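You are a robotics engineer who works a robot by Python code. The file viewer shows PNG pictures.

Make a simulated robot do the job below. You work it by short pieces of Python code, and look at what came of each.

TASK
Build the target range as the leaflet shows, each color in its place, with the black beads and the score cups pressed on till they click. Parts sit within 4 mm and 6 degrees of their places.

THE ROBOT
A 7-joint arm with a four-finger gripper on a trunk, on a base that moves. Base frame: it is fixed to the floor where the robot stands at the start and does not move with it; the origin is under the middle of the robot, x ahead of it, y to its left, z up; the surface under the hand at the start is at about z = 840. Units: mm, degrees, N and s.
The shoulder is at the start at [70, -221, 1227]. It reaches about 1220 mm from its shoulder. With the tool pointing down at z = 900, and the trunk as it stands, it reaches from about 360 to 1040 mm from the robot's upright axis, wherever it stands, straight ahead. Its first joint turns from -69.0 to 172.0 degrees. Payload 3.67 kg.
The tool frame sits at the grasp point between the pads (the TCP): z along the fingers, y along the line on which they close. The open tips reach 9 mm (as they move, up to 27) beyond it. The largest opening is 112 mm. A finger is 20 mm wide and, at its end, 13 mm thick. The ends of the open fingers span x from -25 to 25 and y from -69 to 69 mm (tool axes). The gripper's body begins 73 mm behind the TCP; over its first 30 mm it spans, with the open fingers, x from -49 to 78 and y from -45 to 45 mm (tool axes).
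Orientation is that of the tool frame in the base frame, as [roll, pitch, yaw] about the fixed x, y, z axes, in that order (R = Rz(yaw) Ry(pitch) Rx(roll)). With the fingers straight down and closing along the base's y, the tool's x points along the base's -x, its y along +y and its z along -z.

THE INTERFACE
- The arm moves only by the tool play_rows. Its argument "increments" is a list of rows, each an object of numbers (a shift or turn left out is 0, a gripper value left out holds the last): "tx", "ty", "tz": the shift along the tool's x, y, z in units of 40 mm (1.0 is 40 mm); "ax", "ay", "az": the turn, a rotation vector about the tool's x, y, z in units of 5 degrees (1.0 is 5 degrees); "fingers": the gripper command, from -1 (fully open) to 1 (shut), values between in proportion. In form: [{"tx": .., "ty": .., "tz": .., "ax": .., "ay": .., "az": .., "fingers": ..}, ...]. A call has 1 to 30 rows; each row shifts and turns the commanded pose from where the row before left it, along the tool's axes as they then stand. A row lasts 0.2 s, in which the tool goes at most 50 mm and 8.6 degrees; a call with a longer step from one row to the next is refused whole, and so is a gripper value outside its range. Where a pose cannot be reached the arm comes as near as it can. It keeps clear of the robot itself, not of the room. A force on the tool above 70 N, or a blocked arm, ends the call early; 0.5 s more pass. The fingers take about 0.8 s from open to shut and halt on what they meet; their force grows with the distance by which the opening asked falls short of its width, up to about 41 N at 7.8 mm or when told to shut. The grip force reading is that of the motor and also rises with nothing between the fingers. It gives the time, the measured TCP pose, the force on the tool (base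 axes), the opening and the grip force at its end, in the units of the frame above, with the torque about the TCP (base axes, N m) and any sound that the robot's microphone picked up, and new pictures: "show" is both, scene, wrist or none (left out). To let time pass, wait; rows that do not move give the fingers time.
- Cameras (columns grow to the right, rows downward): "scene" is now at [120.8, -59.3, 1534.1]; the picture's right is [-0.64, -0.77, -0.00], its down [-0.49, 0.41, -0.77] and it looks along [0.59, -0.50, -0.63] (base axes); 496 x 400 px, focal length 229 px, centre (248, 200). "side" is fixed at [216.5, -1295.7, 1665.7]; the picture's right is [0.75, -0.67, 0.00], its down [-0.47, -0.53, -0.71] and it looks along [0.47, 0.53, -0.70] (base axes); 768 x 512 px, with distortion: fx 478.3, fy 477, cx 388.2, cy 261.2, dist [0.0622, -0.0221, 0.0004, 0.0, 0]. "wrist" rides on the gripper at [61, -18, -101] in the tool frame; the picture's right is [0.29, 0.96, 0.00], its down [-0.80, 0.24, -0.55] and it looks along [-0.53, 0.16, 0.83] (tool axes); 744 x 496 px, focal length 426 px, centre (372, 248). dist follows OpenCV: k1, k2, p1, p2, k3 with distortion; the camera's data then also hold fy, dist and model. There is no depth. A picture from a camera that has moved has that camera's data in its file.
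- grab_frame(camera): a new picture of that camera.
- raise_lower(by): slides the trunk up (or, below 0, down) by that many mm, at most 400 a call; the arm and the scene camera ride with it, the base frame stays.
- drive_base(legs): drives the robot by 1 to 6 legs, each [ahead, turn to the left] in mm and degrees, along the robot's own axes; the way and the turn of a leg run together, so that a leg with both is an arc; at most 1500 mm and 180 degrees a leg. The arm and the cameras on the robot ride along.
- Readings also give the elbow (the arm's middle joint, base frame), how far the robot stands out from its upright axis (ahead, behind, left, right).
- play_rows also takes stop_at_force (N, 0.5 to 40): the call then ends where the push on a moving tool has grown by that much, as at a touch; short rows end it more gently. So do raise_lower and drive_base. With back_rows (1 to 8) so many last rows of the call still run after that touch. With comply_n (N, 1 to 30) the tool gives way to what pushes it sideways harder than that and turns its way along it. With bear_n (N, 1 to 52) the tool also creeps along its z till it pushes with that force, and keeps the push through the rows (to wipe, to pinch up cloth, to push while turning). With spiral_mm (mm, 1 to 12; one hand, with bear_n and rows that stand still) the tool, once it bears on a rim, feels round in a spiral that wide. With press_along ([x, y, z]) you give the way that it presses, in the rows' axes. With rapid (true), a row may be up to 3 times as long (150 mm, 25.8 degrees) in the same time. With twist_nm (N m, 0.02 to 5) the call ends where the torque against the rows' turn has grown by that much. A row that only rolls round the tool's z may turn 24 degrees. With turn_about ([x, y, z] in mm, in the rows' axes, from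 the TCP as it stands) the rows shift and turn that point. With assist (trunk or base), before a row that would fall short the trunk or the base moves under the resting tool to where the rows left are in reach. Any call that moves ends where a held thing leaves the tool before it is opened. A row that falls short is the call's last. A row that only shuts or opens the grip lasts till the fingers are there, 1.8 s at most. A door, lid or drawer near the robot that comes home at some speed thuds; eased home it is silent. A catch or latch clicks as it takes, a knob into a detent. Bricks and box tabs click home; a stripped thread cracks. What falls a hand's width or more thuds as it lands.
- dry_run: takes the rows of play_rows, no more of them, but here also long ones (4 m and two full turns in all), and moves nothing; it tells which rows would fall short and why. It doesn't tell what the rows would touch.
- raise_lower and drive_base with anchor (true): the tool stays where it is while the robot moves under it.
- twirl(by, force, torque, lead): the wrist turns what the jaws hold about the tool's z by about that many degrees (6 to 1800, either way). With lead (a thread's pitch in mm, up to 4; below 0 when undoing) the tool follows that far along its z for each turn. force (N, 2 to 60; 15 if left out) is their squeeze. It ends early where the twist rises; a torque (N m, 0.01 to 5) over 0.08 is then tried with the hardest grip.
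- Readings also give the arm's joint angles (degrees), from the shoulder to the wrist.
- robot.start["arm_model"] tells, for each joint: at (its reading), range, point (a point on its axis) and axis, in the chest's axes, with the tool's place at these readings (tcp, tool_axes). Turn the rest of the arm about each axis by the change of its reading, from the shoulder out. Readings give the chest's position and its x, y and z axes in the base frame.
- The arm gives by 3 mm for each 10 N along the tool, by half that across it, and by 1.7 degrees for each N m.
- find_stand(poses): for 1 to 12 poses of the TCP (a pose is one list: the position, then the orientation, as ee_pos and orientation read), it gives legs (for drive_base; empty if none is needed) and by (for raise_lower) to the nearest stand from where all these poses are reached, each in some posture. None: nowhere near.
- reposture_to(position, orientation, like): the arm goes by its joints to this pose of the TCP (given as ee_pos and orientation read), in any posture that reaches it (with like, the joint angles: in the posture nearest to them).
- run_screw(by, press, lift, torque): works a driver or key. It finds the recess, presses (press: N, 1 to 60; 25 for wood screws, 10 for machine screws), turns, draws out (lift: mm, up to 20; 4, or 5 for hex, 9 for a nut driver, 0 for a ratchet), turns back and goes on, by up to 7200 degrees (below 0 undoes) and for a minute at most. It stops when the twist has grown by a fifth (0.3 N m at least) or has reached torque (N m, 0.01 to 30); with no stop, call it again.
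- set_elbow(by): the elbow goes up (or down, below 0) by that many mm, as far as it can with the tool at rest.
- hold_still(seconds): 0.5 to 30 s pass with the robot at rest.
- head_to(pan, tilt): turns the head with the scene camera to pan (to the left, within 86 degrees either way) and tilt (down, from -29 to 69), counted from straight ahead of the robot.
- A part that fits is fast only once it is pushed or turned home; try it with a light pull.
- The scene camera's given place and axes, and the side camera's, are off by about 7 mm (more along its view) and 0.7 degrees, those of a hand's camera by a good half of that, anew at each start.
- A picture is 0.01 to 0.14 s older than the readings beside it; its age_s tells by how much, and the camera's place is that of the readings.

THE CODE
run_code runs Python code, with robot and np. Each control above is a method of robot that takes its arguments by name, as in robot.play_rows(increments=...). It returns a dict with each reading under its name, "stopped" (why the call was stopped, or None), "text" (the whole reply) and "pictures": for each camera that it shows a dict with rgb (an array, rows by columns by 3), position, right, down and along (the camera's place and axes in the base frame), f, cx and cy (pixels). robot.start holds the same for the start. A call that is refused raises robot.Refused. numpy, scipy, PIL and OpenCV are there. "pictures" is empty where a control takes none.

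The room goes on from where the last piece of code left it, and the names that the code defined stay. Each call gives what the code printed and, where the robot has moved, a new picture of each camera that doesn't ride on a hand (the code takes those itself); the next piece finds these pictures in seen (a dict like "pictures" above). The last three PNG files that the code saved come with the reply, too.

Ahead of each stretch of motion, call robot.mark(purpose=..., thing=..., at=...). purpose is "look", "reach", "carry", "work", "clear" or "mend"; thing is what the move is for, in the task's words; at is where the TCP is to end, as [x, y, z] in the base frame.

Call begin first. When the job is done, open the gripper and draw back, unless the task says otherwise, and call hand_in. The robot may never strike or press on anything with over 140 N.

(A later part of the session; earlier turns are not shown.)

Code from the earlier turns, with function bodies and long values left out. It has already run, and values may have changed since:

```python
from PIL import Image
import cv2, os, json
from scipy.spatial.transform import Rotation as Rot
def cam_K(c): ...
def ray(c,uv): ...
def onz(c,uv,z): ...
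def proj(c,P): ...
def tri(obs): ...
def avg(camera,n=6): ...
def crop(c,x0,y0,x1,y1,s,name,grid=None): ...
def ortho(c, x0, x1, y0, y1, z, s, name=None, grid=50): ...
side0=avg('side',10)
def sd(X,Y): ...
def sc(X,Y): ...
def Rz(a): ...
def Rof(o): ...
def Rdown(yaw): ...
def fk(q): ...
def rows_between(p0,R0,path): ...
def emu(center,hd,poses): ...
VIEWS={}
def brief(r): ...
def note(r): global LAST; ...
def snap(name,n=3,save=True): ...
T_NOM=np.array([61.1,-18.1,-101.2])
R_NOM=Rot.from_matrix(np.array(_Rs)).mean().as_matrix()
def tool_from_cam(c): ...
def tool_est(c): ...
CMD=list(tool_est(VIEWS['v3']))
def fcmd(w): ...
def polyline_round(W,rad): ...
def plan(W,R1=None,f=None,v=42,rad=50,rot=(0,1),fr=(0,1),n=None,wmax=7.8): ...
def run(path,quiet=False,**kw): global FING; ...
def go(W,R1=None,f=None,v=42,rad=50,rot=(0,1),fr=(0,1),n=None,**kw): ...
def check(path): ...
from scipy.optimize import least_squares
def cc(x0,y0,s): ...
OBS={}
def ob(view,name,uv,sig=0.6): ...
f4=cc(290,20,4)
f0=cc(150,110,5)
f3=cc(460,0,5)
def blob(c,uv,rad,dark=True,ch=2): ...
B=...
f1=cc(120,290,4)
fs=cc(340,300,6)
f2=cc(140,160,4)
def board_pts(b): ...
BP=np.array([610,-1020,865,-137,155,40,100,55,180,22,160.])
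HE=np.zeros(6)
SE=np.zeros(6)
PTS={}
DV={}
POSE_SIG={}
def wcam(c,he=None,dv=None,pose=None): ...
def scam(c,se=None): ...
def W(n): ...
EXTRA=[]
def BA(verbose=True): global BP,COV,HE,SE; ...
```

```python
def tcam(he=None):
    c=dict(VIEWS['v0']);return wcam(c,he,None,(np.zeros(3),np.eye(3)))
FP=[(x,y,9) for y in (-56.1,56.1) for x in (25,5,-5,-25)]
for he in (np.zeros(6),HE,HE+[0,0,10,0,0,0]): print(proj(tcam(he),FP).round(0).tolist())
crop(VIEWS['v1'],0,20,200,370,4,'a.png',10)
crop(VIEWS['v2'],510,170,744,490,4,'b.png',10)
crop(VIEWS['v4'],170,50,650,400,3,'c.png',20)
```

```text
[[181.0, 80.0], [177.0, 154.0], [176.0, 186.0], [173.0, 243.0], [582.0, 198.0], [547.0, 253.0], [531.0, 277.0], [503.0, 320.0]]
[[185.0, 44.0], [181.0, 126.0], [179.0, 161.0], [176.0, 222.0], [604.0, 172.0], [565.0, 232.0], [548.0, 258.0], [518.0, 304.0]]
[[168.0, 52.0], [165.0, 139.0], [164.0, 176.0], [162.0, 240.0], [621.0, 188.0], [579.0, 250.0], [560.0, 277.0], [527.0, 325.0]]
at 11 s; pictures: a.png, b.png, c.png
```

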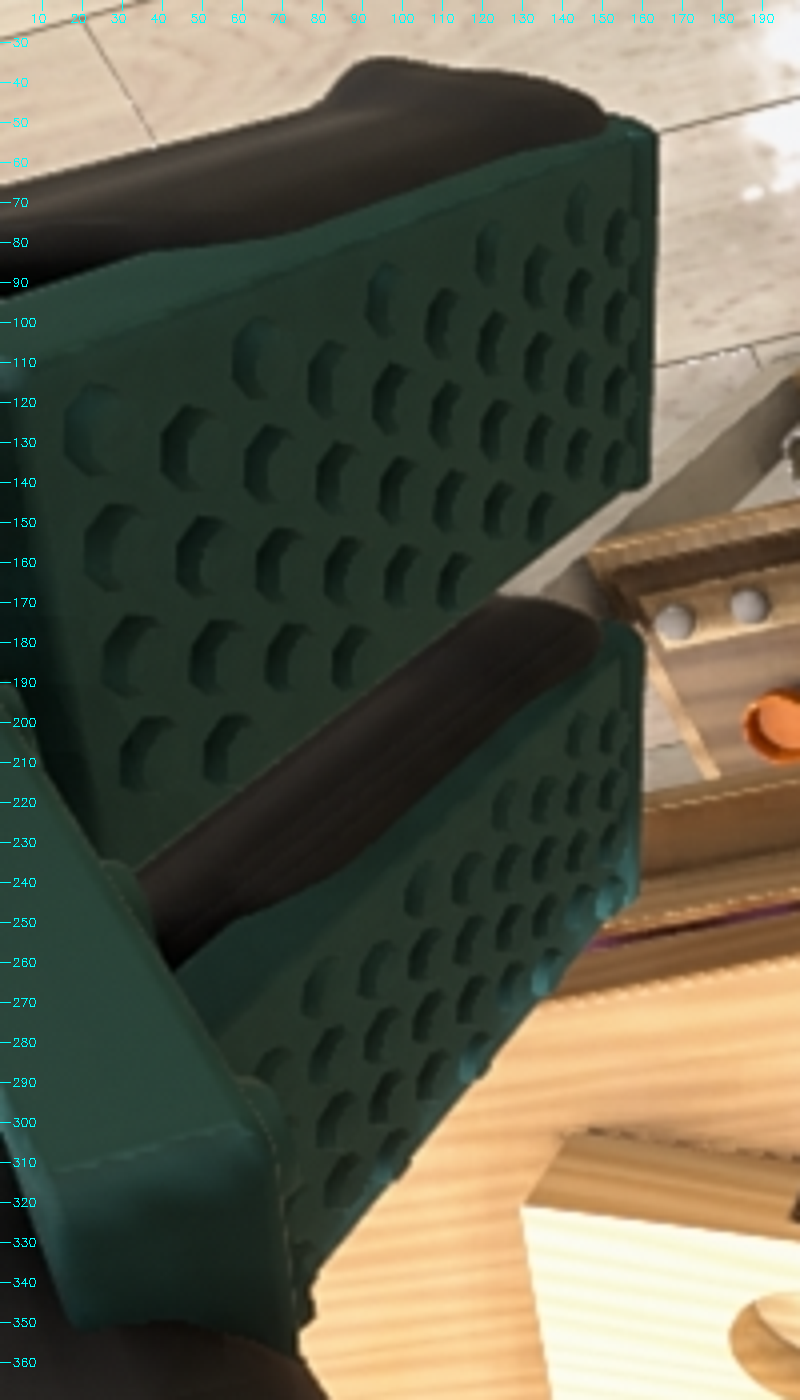

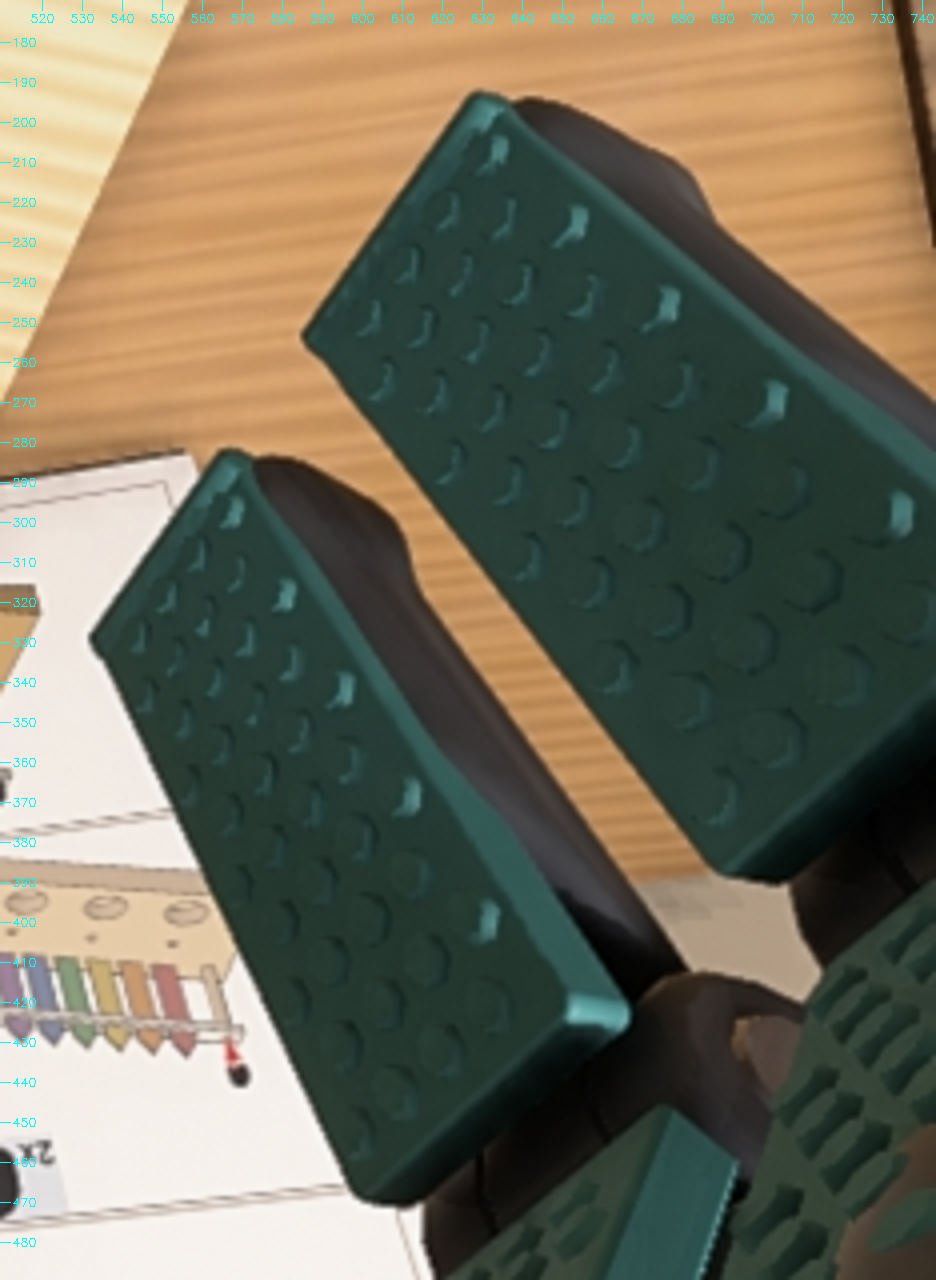

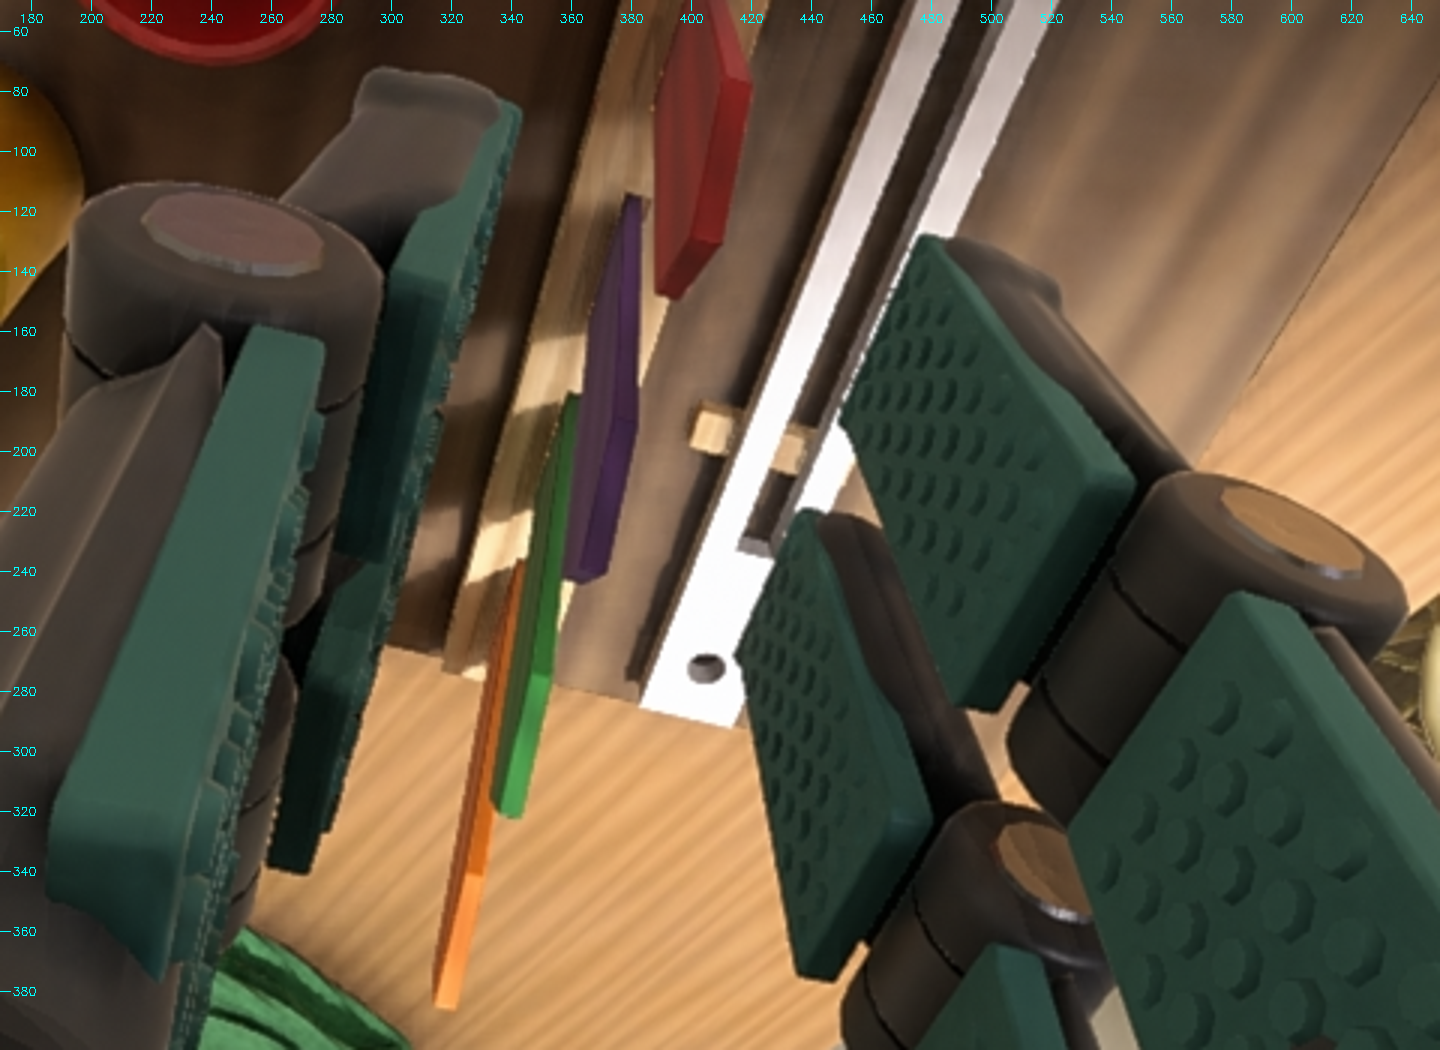

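```python
FUV=np.array([(163.5,52.5),(161.5,141),(160,179),(159,243.5),(628,192.5),(584.5,253.5),(565.5,281.5),(531.5,329)])
def fing_res(he,b,dv,P):
    FP=[(x,y,8.8) for y in (-56.3,56.3) for x in (24.6,5.4,-5.4,-24.6)]
    return ((proj(tcam(he),FP)-FUV)/2.0).ravel()
EXTRA[:]=[fing_res]
import inspect
HE[2]=13
# wider prior along the view
_src_prior=np.array([8,4,14.])
def BA(verbose=True):
    global HE,SE,BP,COV
    bn=set(board_pts(BP))
    names=sorted({n for v,n in OBS if n not in bn and sum(1 for vv,nn in OBS if nn==n)>=2})
    vs=sorted({v for v,n in OBS if v!='side'})
    for v in vs:
        if 'pose' not in VIEWS[v]: VIEWS[v]['pose']=tool_est(VIEWS[v])
    for n in names:
        if n not in PTS: PTS[n]=tri([(scam(side0) if v=='side' else W(v),uv) for (v,nn),(uv,s) in OBS.items() if nn==n])[0]
    x0=np.r_[HE,SE,BP,np.concatenate([DV.get(v,np.zeros(6)) for v in vs]),np.concatenate([PTS[n] for n in names])]
    nb=len(BP)
    def unpack(x):
        he,se,b=x[:6],x[6:12],x[12:12+nb];k=12+nb
        dv={v:x[k+6*i:k+6*i+6] for i,v in enumerate(vs)};k+=6*len(vs)
        P={n:x[k+3*i:k+3*i+3] for i,n in enumerate(names)};P.update(board_pts(b));return he,se,b,dv,P
    byv={v:[(n,uv,s) for (vv,n),(uv,s) in OBS.items() if vv==v and (n in bn or n in names)] for v in vs+['side']}
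    def res(x,det=False):
        he,se,b,dv,P=unpack(x);out=[he[:3]/_src_prior,he[3:]/0.35,se[:3]/9,se[3:]/0.7];D={}
        for v,l in byv.items():
            if v!='side':
                sp,sr=POSE_SIG.get(v,(0.45,0.08)); out+=[dv[v][:3]/sp,dv[v][3:]/sr]
            if not l: continue
            c=scam(side0,se) if v=='side' else wcam(VIEWS[v],he,dv[v])
            e=proj(c,[P[n] for n,_,_ in l])-np.array([uv for _,uv,_ in l])
            out.append((e/np.array([s for _,_,s in l])[:,None]).ravel());D[v]={l[i][0]:e[i].round(1).tolist() for i in range(len(l))}
        for fn in EXTRA: out.append(np.atleast_1d(fn(he,b,dv,P)))
        return D if det else np.concatenate(out)
    s=least_squares(res,x0,loss='soft_l1',f_scale=2.,x_scale='jac')
    HE,SE,BP,dv,P=unpack(s.x);DV.update(dv);PTS.update(P)
    COV=np.linalg.inv(s.jac.T@s.jac);sg=np.sqrt(np.diag(COV))
    print('cost',round(s.cost,1),'n',len(s.fun)-len(s.x));print('HE',HE.round(2),'+-',sg[:6].round(2));print('SE',SE.round(2));print('BP',BP.round(2),'+-',sg[12:12+nb].round(2))
    if verbose:
        for v,d in res(s.x,True).items(): print(v,DV.get(v,np.zeros(1)).round(2),{k:e for k,e in d.items() if max(map(abs,e))>0.7})
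        if verbose>1:
            for n in names: print(n,PTS[n].round(1))
BA(2)
print((fing_res(HE,0,0,0)*2).round(1))
def onplane(c,uv,p0_,n_):
    p,v=ray(c,np.reshape(uv,(-1,2)));t=((np.array(p0_)-p)@np.array(n_))/(v@np.array(n_));return p+v*t[:,None]
print(onplane(tcam(),[(477,128),(449.5,190),(436,220),(414.5,268),(544,207),(499,287)],(0,18.5,0),(0,1,0)).round(1))
print(onplane(tcam(),[(343,86)],(24.6,0,0),(1,0,0)).round(1),onplane(tcam(),[(477,128),(544,207)],(24.6,0,0),(1,0,0)).round(1))
```

```text
cost 11.6 n 115
HE [-9.02 -1.32 13.4  -0.15 -0.12  0.08] +- [0.34 0.31 0.35 0.09 0.13 0.11]
SE [-3.63 -4.6  -2.02 -0.16 -0.38  0.2 ]
BP [  606.34 -1027.91   871.24  -133.01   154.94    40.05   100.13    49.91   180.16    24.77   164.7 ] +- [1.67 1.45 1.85 0.12 0.73 0.19 0.48 0.34 0.81 0.53 0.8 ]
v0 [ 0.01  0.03 -0.07  0.02 -0.01  0.01] {}
v1 [-0.03 -0.07  0.06 -0.03  0.02  0.03] {}
v2 [-0.08  0.3  -0.11 -0.05  0.1   0.  ] {}
v3 [ 0.08  0.03  0.06  0.01 -0.02 -0.01] {}
v4 [-0.02 -0.06  0.04 -0.01  0.02 -0.01] {}
side [0.] {}
blu_t [ 842.  -419.2  986. ]
grn_s [ 840.5 -295.   969.1]
grn_t [ 840.4 -281.1  986.9]
org_s [ 840.1 -249.   969.3]
org_t [ 839.9 -235.5  987.7]
pur_s [ 840.5 -341.   969.1]
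pur_t [ 841.  -327.2  987.6]
railL [ 782.8 -230.4  863.7]
railLb [ 795.6 -213.4  864.1]
railLf [ 769.5 -214.   864. ]
red_s [ 841.1 -387.   969. ]
red_t [ 841.1 -373.   986.6]
slotLb [ 787.6 -266.8  863.8]
slotLf [ 779.  -266.8  863.4]
trayBL [1041.4 -198.6  844. ]
yel_t [ 842.3 -465.7  987.2]
[ 0.1  0.9 -0.2 -1.9  0.2  1.  -0.4 -0.9 -0.5  0.4  0.7 -0.4 -1.   1.1  0.6 -0.2]
[[ 25.   18.5  25. ]
 [  5.8  18.5  25.1]
 [ -4.8  18.5  25.2]
 [-24.1  18.5  25.5]
 [ 27.7  18.5 -24.2]
 [ 10.2  18.5 -24.9]]
[[ 24.6 -18.7  27.4]] [[ 24.6  19.1  26.8]
 [ 24.6  23.2 -16.2]]
at 11 s; pictures: none, as the robot has not moved
```

```python
def dims_res(he,b,dv,P): return (b[4:]-np.array([155,40,100,50,180,25,165.]))/np.array([.1,.03,.1,.1,.3,.3,.3])
EXTRA[:]=[fing_res,dims_res]
BA(0)
def vpose(n):
    p,R=VIEWS[n].get('pose') or tool_est(VIEWS[n]);dv=DV.get(n,np.zeros(6))
    return p+dv[:3],Rot.from_rotvec(np.radians(dv[3:])).as_matrix()@R
off=vpose('v4')[0]-CMD[0];print('off',off, np.degrees(Rot.from_matrix(vpose('v4')[1]@CMD[1].T).as_rotvec()))
print(PTS['red_t'])
# rack top height from the picket's foot
print(onplane(W('v3'),[f3(712,338),f3(884,361)],PTS['red_t']+[-2.5,0,0],(1,0,0)).round(1), onplane(W('v0'),[f0(64,305),f0(222,343),f0(818,493),f0(965,526)],PTS['red_t']+[-3.2,0,0],(1,0,0)).round(1))
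def hold(n=2,f=None): return [(CMD[0].copy(),CMD[1],f)]*n
tgt=PTS['red_t']*[1,1,0]+[0,-1.5,962]-off*0.8
pa=plan([tgt+[0,0,35],tgt],Rdown(-89.6),fcmd(24),v=25,rad=25)
robot.mark(purpose='reach',thing='red picket',at=tgt.round(1).tolist())
run(pa);snap('v5')
```

```text
cost 12.3 n 122
HE [-8.96 -1.33 13.43 -0.15 -0.15  0.08] +- [0.33 0.31 0.35 0.09 0.13 0.11]
SE [-2.98 -4.37 -0.96 -0.19 -0.33  0.2 ]
BP [  606.42 -1027.96   871.57  -133.01   154.99    40.01   100.02    49.99   180.04    24.93   164.87] +- [1.06 0.96 1.03 0.12 0.09 0.03 0.09 0.09 0.22 0.26 0.24]
off [0.55682756 1.44454506 0.83861506] [ 0.05080763 -0.06725863  0.05769643]
[ 841.08854202 -372.95996502  986.6192355 ]
[[ 838.6 -370.9  833.7]
 [ 838.6 -335.5  826.3]] [[ 837.9 -389.2  860.7]
 [ 837.9 -361.6  859.7]
 [ 837.9 -249.8  858.3]
 [ 837.9 -220.6  856.4]]
{'time': 12.3, 'ee_pos': [840.8, -374.0, 961.6], 'orientation': [179.8, 0.1, -89.5], 'force': [-0.1, 0.3, -0.6], 'moment': [0.02, 0.0, 0.01], 'grip_width': 24.0, 'gripper_force': 0.1, 'joint angles': [135.5, 4.8, 25.0, 113.9, -40.7, -32.3, -47.5]} stopped: None
    ["joints allow a turn about the tool's z of: [120.0, -150.0]"]
   meas-cmd [0.2 1.6 0.3] [0.1 0.2 0.1]
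at 12 s; pictures: scene, side, v5.png
```

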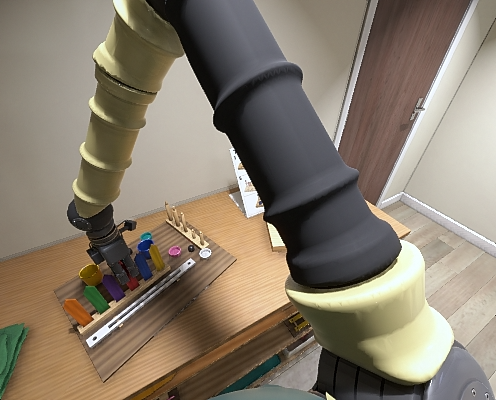

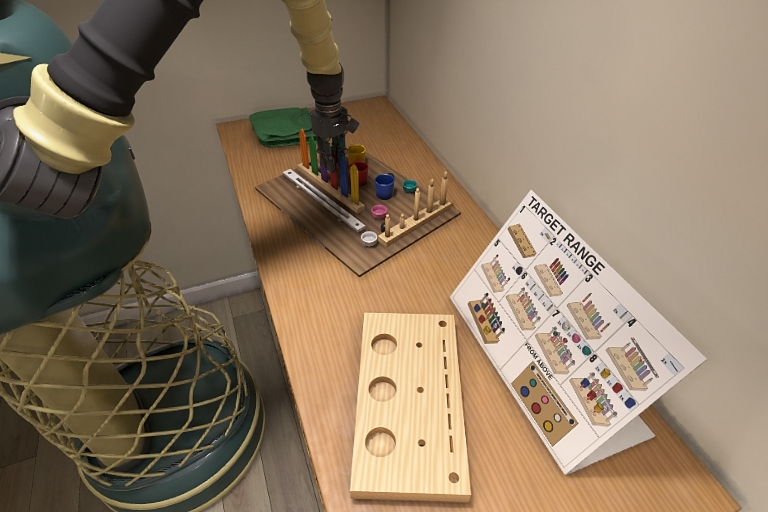

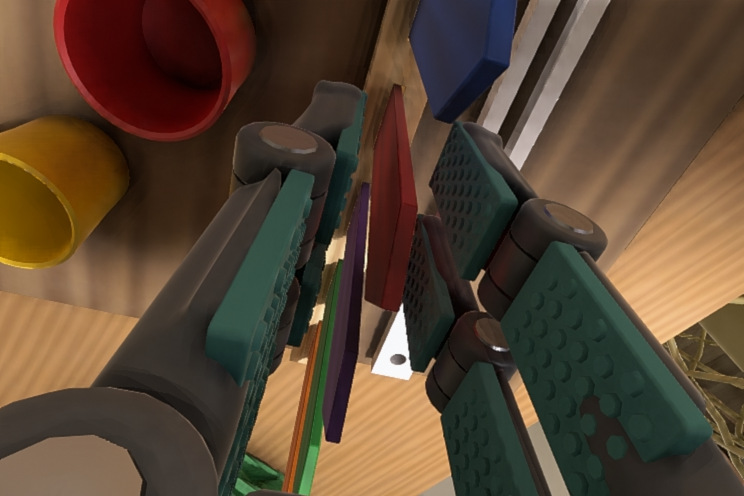

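```python
def overlay(c,segs,box,s,name,pts=None):
    x0,y0,x1,y1=box
    a=np.array(Image.fromarray(c['rgb'][y0:y1,x0:x1]).resize(((x1-x0)*s,(y1-y0)*s),Image.BICUBIC))
    def T(P): 
        uv=proj(c,P);return np.round(((uv-[x0,y0]+.5)*s-.5)*16).astype(np.int32)
    for sg in segs: cv2.polylines(a,[T(sg)],False,(0,255,255),1,cv2.LINE_AA,4)
    if pts is not None:
        for q in T(pts): cv2.drawMarker(a,(int(q[0]//16),int(q[1]//16)),(0,255,0),0,9,1)
    for x in range((x0//10+1)*10,x1,10):
        X=int((x-x0+.5)*s); cv2.line(a,(X,0),(X,8),(255,255,0),1)
        if x%20==0: cv2.putText(a,str(x),(X-12,20),0,0.4,(255,255,0),1)
    for y in range((y0//10+1)*10,y1,10):
        Y=int((y-y0+.5)*s); cv2.line(a,(0,Y),(8,Y),(255,255,0),1)
        if y%20==0: cv2.putText(a,str(y),(10,Y+4),0,0.4,(255,255,0),1)
    Image.fromarray(a).save(name)
def picket_segs(tip,u,n,L=141,w=14,t=2.25,sh=18):
    u=np.array(u,float);n=np.array(n,float);d=np.cross(u,n); d=d if (d[2]<0)==(tip[2]>300) else -d
    prof=[(0,0),(w,sh),(w,L),(-w,L),(-w,sh),(0,0)]
    S=[[tip+a*u+b*d+s*t*n for a,b in prof] for s in (-1,1)]
    return S+[[tip+a*u+b*d-t*n,tip+a*u+b*d+t*n] for a,b in prof[:-1]]
c=W('v5')
overlay(c,sum([picket_segs(PTS[k],(0.008,-1,0),(1,0.008,0)) for k in ('red_t','pur_t','blu_t')],[]),(300,0,540,460),3,'a.png',[PTS['railL'],PTS['railLb'],PTS['railLf']])
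crop(c,340,70,440,330,5,'b.png',10)
```

```text
at 12 s; pictures: a.png, b.png
```

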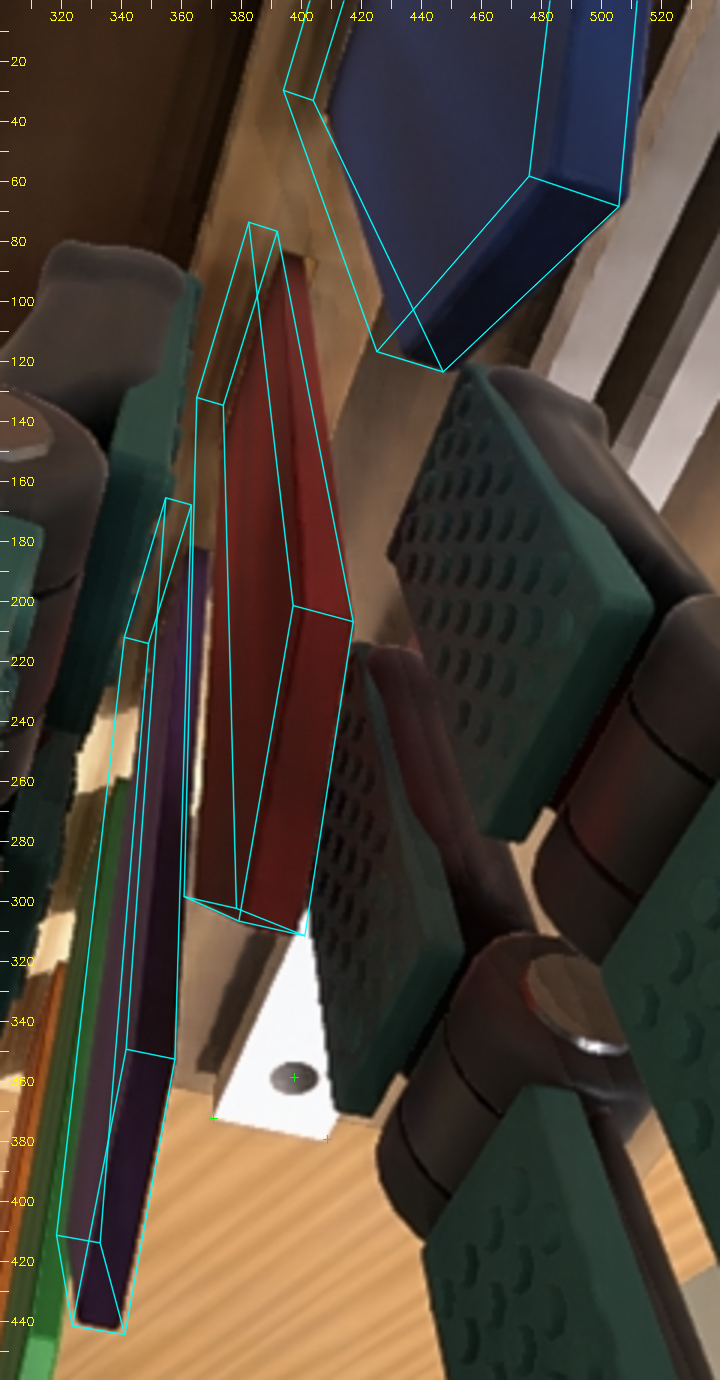

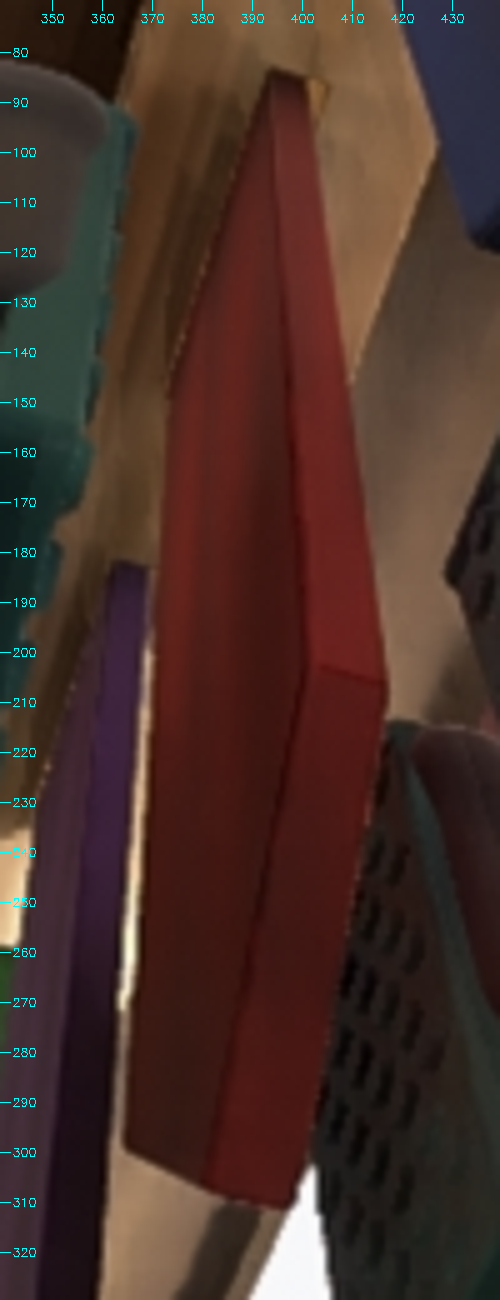

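```python
fb=cc(340,70,5)
ob('v5','red_s',fb(345,675));ob('v5','red_t',fb(246,1199),1.0);ob('v5','railL',(397.6,358.9));ob('v5','railLb',(371,372.3));
print('foot',onz(W('v5'),[fb(290,75),fb(268,69),fb(329,85)],858).round(1), 'v4',onz(W('v4'),[f4(459,63),f4(364,380),f4(284,645),f4(213,868)],858).round(1))
print('feet v3',onz(W('v3'),[f3(712,338),f3(884,361),f3(432,292),f3(606,317),f3(989,379),f3(1157,404)],858).round(1))
print('feet v0',onz(W('v0'),[f0(64,305),f0(222,343),f0(322,367),f0(482,405),f0(573,431),f0(727,467),f0(818,493),f0(965,526)],858).round(1))
robot.mark(purpose='reach',thing='red picket',at=tgt.round(1).tolist())
r=run([(CMD[0]+[-0.7,0,0],CMD[1],0.8),(CMD[0]+[-1.4,0,0],CMD[1],1.0)]+[(CMD[0]+[-1.4,0,0],CMD[1],1.0)]*2)
snap('v6')
```

```text
foot [[ 836.9 -387.   858. ]
 [ 838.9 -386.9  858. ]
 [ 833.5 -387.2  858. ]] v4 [[ 837.7 -386.9  858. ]
 [ 837.2 -339.8  858. ]
 [ 836.8 -292.3  858. ]
 [ 837.  -244.6  858. ]]
feet v3 [[ 835.8 -383.9  858. ]
 [ 835.1 -354.9  858. ]
 [ 835.9 -430.8  858. ]
 [ 835.3 -402.   858. ]
 [ 835.1 -336.7  858. ]
 [ 834.8 -307.6  858. ]]
feet v0 [[ 839.4 -390.2  858. ]
 [ 838.8 -362.1  858. ]
 [ 838.5 -343.9  858. ]
 [ 837.8 -314.4  858. ]
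 [ 838.3 -297.1  858. ]
 [ 837.5 -267.7  858. ]
 [ 838.  -249.8  858. ]
 [ 837.  -220.7  858. ]]
{'time': 13.7, 'ee_pos': [837.5, -373.6, 960.6], 'orientation': [179.8, 0.2, -89.5], 'force': [-0.5, 0.7, -0.9], 'moment': [-0.02, 0.04, 0.0], 'grip_width': 4.0, 'gripper_force': 38.2, 'joint angles': [135.6, 4.9, 24.9, 114.2, -40.7, -32.1, -47.5]} stopped: None
    ['mean force: [-0.03, 0.01, -0.04]', "joints allow a turn about the tool's z of: [120.0, -150.0]"]
   meas-cmd [-1.7  2.  -0.7] [0.2 0.2 0.1]
at 14 s; pictures: scene, side, v6.png
```

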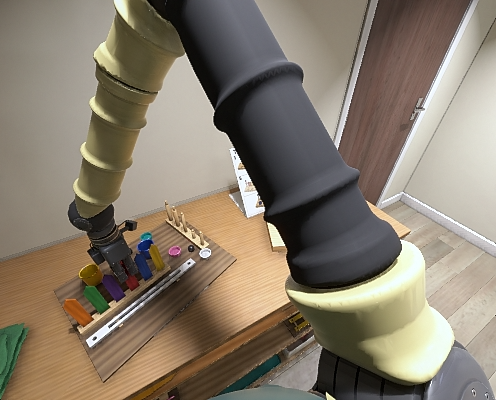

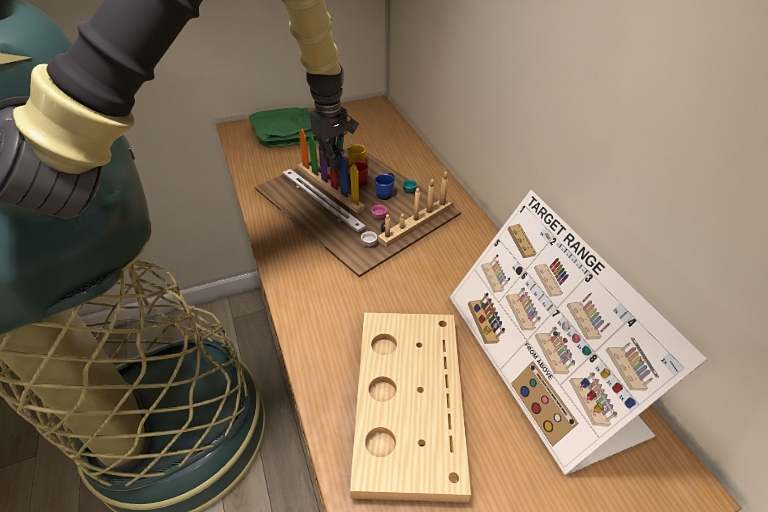

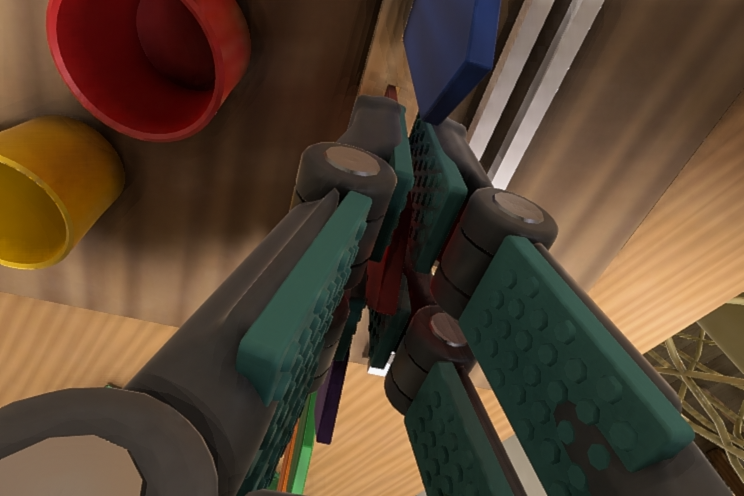

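```python
def bframe():
    th=np.radians(BP[3]);u=np.array([np.cos(th),np.sin(th),0]);return BP[:3].copy(),u,np.array([-u[1],u[0],0])
def bpt(a,b,z):
    o,u,n=bframe();p=o+a*u+b*n;p[2]=z;return p
print(bframe())
fb=None
OFF=np.array([0.0,1.4,0.3])
p=CMD[0].copy()
hov=bpt(-100+1.0,0,1003)-OFF
pa=plan([p+[0,0,75],p+[-60,-12,75],bpt(-112,-28,1036),hov],Rdown(BP[3]),None,rad=[32,60,40],rot=(0.2,0.9))
print(len(pa),check(pa));print(np.array([q[0] for q in pa]).round(0)[:8])
robot.mark(purpose='carry',thing='red picket',at=bpt(-99,0,968).round(1).tolist())
run(pa);snap('v7')
```

```text
(array([  606.4229744 , -1027.9582656 ,   871.57414913]), array([-0.68210145, -0.73125755,  0.        ]), array([ 0.73125755, -0.68210145,  0.        ]))
20 every row is in reach
[[ 839. -376.  968.]
 [ 839. -376.  989.]
 [ 835. -376. 1023.]
 [ 800. -385. 1036.]
 [ 775. -418. 1036.]
 [ 764. -458. 1036.]
 [ 755. -499. 1036.]
 [ 746. -539. 1036.]]
{'time': 18.7, 'ee_pos': [673.3, -953.9, 1002.4], 'orientation': [-180.0, -0.1, -132.8], 'force': [-0.6, -1.0, -0.3], 'moment': [-0.03, 0.01, 0.0], 'grip_width': 4.0, 'gripper_force': 37.9, 'joint angles': [159.6, 43.2, -22.0, 107.2, -43.9, -42.2, -60.3]} stopped: None
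    ["joints allow a turn about the tool's z of: [320.0, -120.0]"]
   meas-cmd [-0.7  3.1 -0.3] [-0.07  0.07  0.21]
at 19 s; pictures: scene, side, v7.png
```

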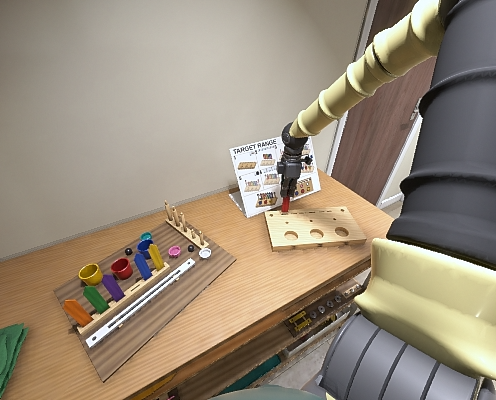

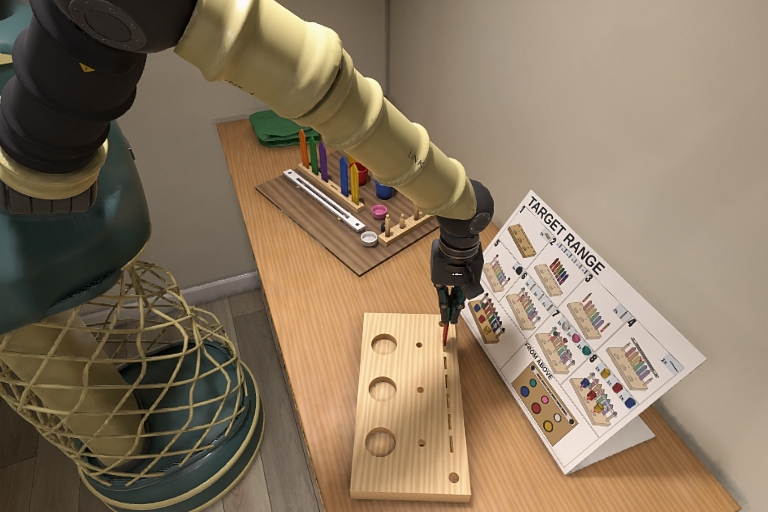

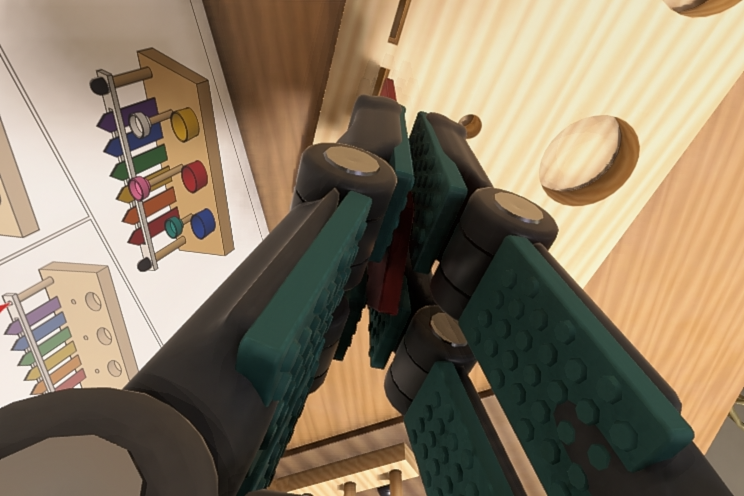

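```python
def circ(cen,r,n=48): 
    t=np.linspace(0,2*np.pi,n);return np.array(cen)+np.c_[r*np.cos(t),r*np.sin(t),0*t]
SW,ST=14.7,2.3
def board_segs():
    z=BP[2];S=[]
    for i in range(6):
        a=(i-2.5)*40;S.append([bpt(a+da,db,z) for da,db in ((-SW,-ST),(SW,-ST),(SW,ST),(-SW,ST),(-SW,-ST))])
    for a in (-100,0,100): S+= [circ(bpt(a,-50,z),6.3),circ(bpt(a,-120,z),26)]
    for a in (-155,155): S.append(circ(bpt(a,0,z),8.3))
    S.append([bpt(a,b,z) for a,b in ((-180,25),(180,25),(180,-165),(-180,-165),(-180,25))])
    return S
overlay(W('v2'),board_segs(),(140,50,540,300),4,'a.png')
overlay(W('v7'),board_segs(),(300,0,744,260),3,'b.png')
crop(VIEWS['v7'],360,0,430,120,10,'c.png',10)
print(tool_est(VIEWS['v7'])[0]-CMD[0],tool_from_cam(VIEWS['v7'])[0]-CMD[0])
```

```text
[ 0.38349693  2.90932486 -0.28392018] [ 1.41801226  2.75488165 -0.26784035]
at 19 s; pictures: a.png, b.png, c.png
```

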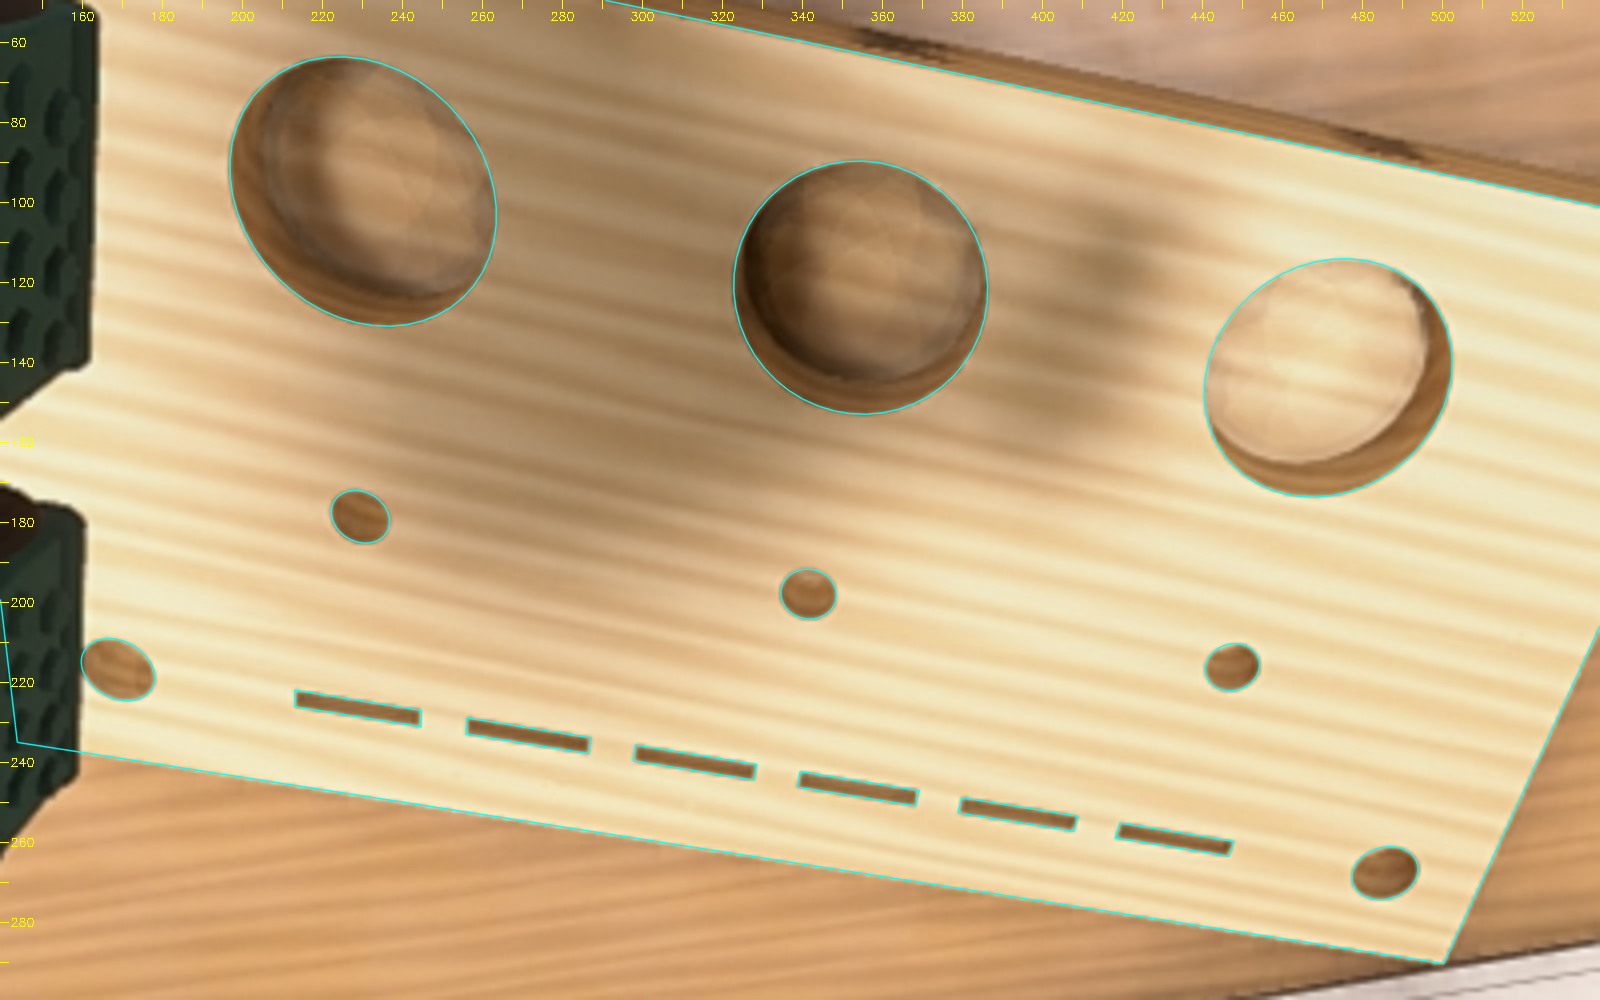

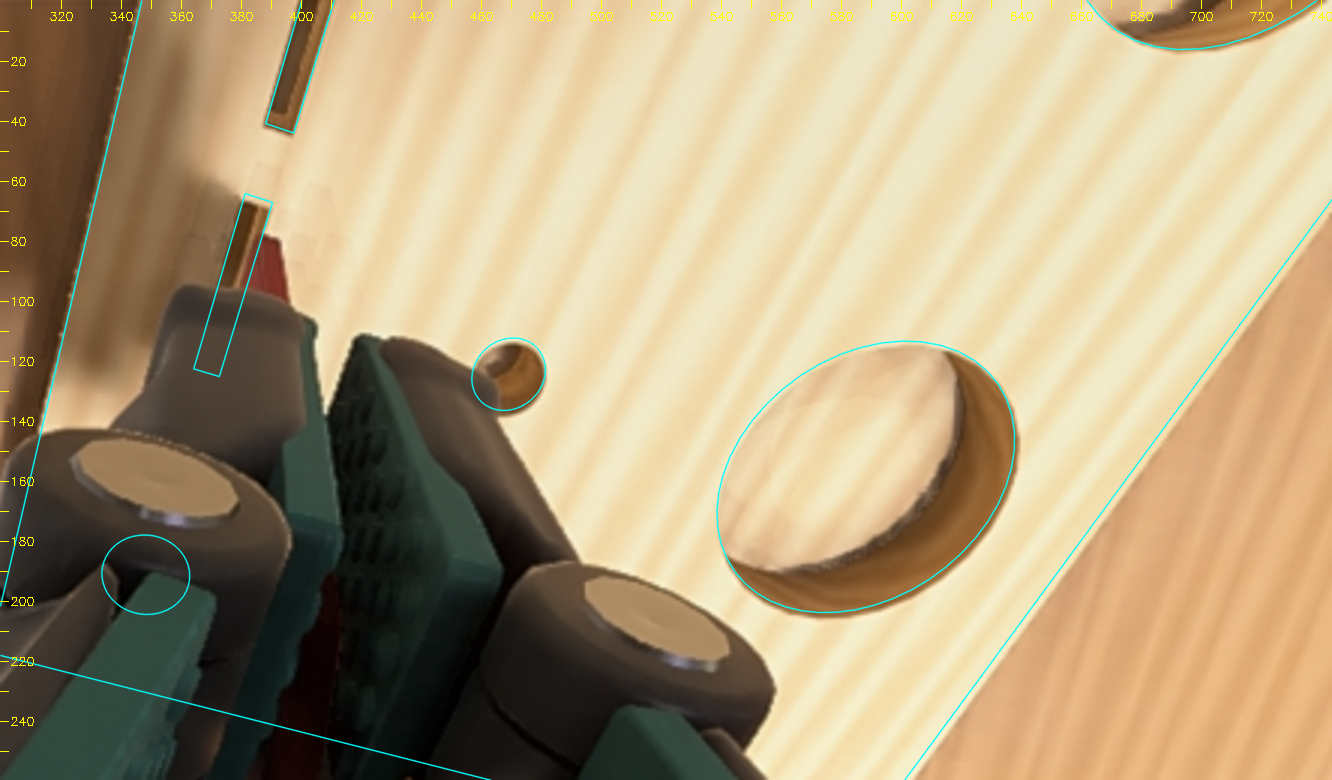

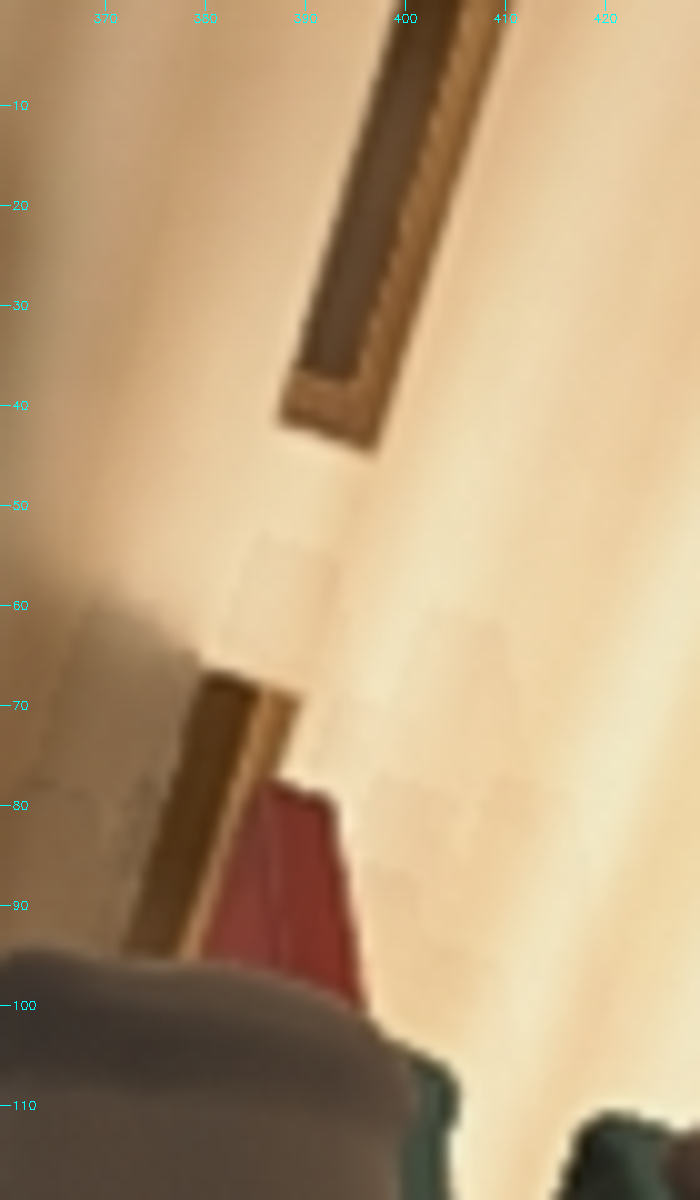

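```python
from scipy.ndimage import map_coordinates, gaussian_filter, binary_dilation
SW,ST=14.5,2.45
def board_edges(skip=()):
    # list of (point, tangent, tag), on the top face
    E=[];z=BP[2];o,u,n=bframe()
    def line(A,B_,tag,step=2.,m=1.2):
        A=bpt(*A,z);B_=bpt(*B_,z);L=np.linalg.norm(B_-A);t=(B_-A)/L
        for s_ in np.linspace(m,L-m,max(3,int(L/step))): E.append((A+t*s_,t,tag))
    def ci(a,b,r,tag,k):
        for t in np.linspace(0,2*np.pi,k,endpoint=False): E.append((bpt(a,b,z)+[r*np.cos(t),r*np.sin(t),0],np.array([-np.sin(t),np.cos(t),0]),tag))
    for i in range(6):
        a=(i-2.5)*40;tg='S%d'%(i+1)
        C=[(a-SW,-ST),(a+SW,-ST),(a+SW,ST),(a-SW,ST)]
        for k in range(4): line(C[k],C[(k+1)%4],tg,step=2. if k%2==0 else .5)
    for a,tg in zip((-100,0,100),'LMR'): ci(a,-50,RH,'H'+tg,24);ci(a,-120,RC,'C'+tg,48)
    for a,tg in zip((-155,155),'LR'): ci(a,0,RP,'P'+tg,28)
    C=[(-180,25),(180,25),(180,-165),(-180,-165)]
    for k in range(4): line(C[k],C[(k+1)%4],'E%d'%k,step=6)
    return [e for e in E if e[2] not in skip]   # all wound so that tangent x up = outward
RH,RP,RC=6.3,8.3,26.0
def hand_mask(c):
    im=gaussian_filter(c['rgb'].astype(float),(1,1,0));r,g,b=im[...,0],im[...,1],im[...,2]
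    wood=(r>g*1.0-6)&(r>b*1.25+5)&(g>r*0.5)
    return binary_dilation(~wood,iterations=3)
def find_edges(c,E,rng=3.5,mask=None,gmin=5):
    im=gaussian_filter(c['rgb'].astype(float)@[.2,.4,.4],0.6)
    P=np.array([e[0] for e in E]);T=np.array([e[1] for e in E])
    uv=proj(c,P);out_=np.cross(T,[0,0,1.]);
    t2=proj(c,P+T*.3)-uv;t2/=np.linalg.norm(t2,axis=1,keepdims=True);nr=np.c_[-t2[:,1],t2[:,0]]
    sg=np.sign(((proj(c,P+out_*.3)-uv)*nr).sum(1));nr*=sg[:,None]   # outward of the contour
    Hh,Ww=im.shape;R_=[];ss=np.arange(-rng-.5,rng+.51,.25)
    front=((P-c['position'])@c['along'])>10
    for i,e in enumerate(E):
        x,y=uv[i]
        if not(front[i] and 4<x<Ww-5 and 4<y<Hh-5): continue
        if mask is not None and mask[int(y+.5),int(x+.5)]: continue
        q=uv[i]+ss[:,None]*nr[i];pr=map_coordinates(im,[q[:,1],q[:,0]],order=3 if False else 1,mode='nearest')
        g=(pr[4:]-pr[:-4]);s_=ss[2:-2]
        if e[2][0]=='E': g=-g
        k=np.argmax(g)
        if g[k]<gmin or k==0 or k==len(g)-1: continue
        wgt=np.clip(g-g[k]*.6,0,None)*(abs(s_-s_[k])<1.6);d=(wgt*s_).sum()/wgt.sum()
        R_.append((P[i],uv[i]+d*nr[i],nr[i],e[2]))
    return R_
def fit_view(name,skip=(),show=None,sig=(1.2,0.15),start=None,box=(300,0,744,260)):
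    c0=VIEWS[name]
    if 'pose' not in c0: c0['pose']=tool_est(c0)
    mask=hand_mask(c0);E=board_edges(skip);dv=np.zeros(6) if start is None else np.r_[start,0,0,0]
    for rng in (5,3,2):
        M=find_edges(wcam(c0,dv=dv),E,rng,mask)
        P=np.array([m[0] for m in M]);U=np.array([m[1] for m in M]);N=np.array([m[2] for m in M])
        f=lambda d:np.r_[((proj(wcam(c0,dv=d),P)-U)*N).sum(1)/0.6,d[:3]/sig[0],d[3:]/sig[1]]
        s=least_squares(f,dv,loss='cauchy',f_scale=1.5);dv=s.x
    DV[name]=dv;e=s.fun[:-6]*.6;tags=np.array([m[3] for m in M])
    print(name,'dv',dv.round(2),{t:(int((tags==t).sum()),round(float(np.median(e[tags==t])),2),round(float(np.std(e[tags==t])),2)) for t in sorted(set(tags))})
    if show: overlay(W(name),board_segs(),box,3,show)
    return M
def inb(P):
    o,u,n=bframe();d=np.array(P)-o;return np.stack([d@u,d@n,np.array(P)[...,2]],-1)
M2=fit_view('v2');M1=fit_view('v1');M7=fit_view('v7',skip=('PL',),show='a.png')
fc=cc(360,0,10)
for zt in (113,115,117): print(zt,onplane(tcam(),[fc(268,778),fc(333,795)],(0,0,zt),(0,0,1)).round(2).tolist())
p,R=vpose('v7');print(inb(p),Rot.from_matrix(R).as_euler('xyz',degrees=True))
```

```text
v2 dv [-0.2   0.42 -0.07 -0.07  0.07  0.  ] {np.str_('CL'): (33, -0.0, 0.18), np.str_('CM'): (48, 0.04, 0.21), np.str_('CR'): (47, 0.04, 0.22), np.str_('E0'): (1, -1.86, 0.0), np.str_('HL'): (24, 0.12, 0.2), np.str_('HM'): (24, -0.03, 0.12), np.str_('HR'): (24, -0.01, 0.09), np.str_('PL'): (28, 0.1, 0.15), np.str_('PR'): (12, 0.15, 0.09), np.str_('S1'): (46, 0.15, 0.11), np.str_('S2'): (46, 0.09, 0.13), np.str_('S3'): (46, 0.14, 0.1), np.str_('S4'): (46, 0.13, 0.1), np.str_('S5'): (46, 0.16, 0.08), np.str_('S6'): (46, 0.14, 0.09)}
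v1 dv [ 0.93 -0.44  0.91 -0.1  -0.09  1.01] {np.str_('CM'): (1, 0.06, 0.0), np.str_('CR'): (2, -0.13, 0.17), np.str_('E2'): (16, 0.09, 0.68)}
v7 dv [-0.65 -0.12 -1.89 -0.02 -0.04 -0.08] {np.str_('CL'): (24, -0.1, 0.18), np.str_('CM'): (4, -0.04, 0.21), np.str_('HL'): (14, -0.1, 0.42), np.str_('S1'): (18, 0.05, 0.11), np.str_('S2'): (25, 0.02, 0.09)}
113 [[13.29, -0.45, 113.0], [13.44, 2.56, 113.0]]
115 [[12.9, -0.26, 115.0], [13.05, 2.78, 115.0]]
117 [[12.51, -0.07, 117.0], [12.67, 3.0, 117.0]]
[ -99.83512988   -1.14590435 1000.52855761] [-179.93188878   -0.06434958 -132.99214098]
at 19 s; pictures: a.png
```

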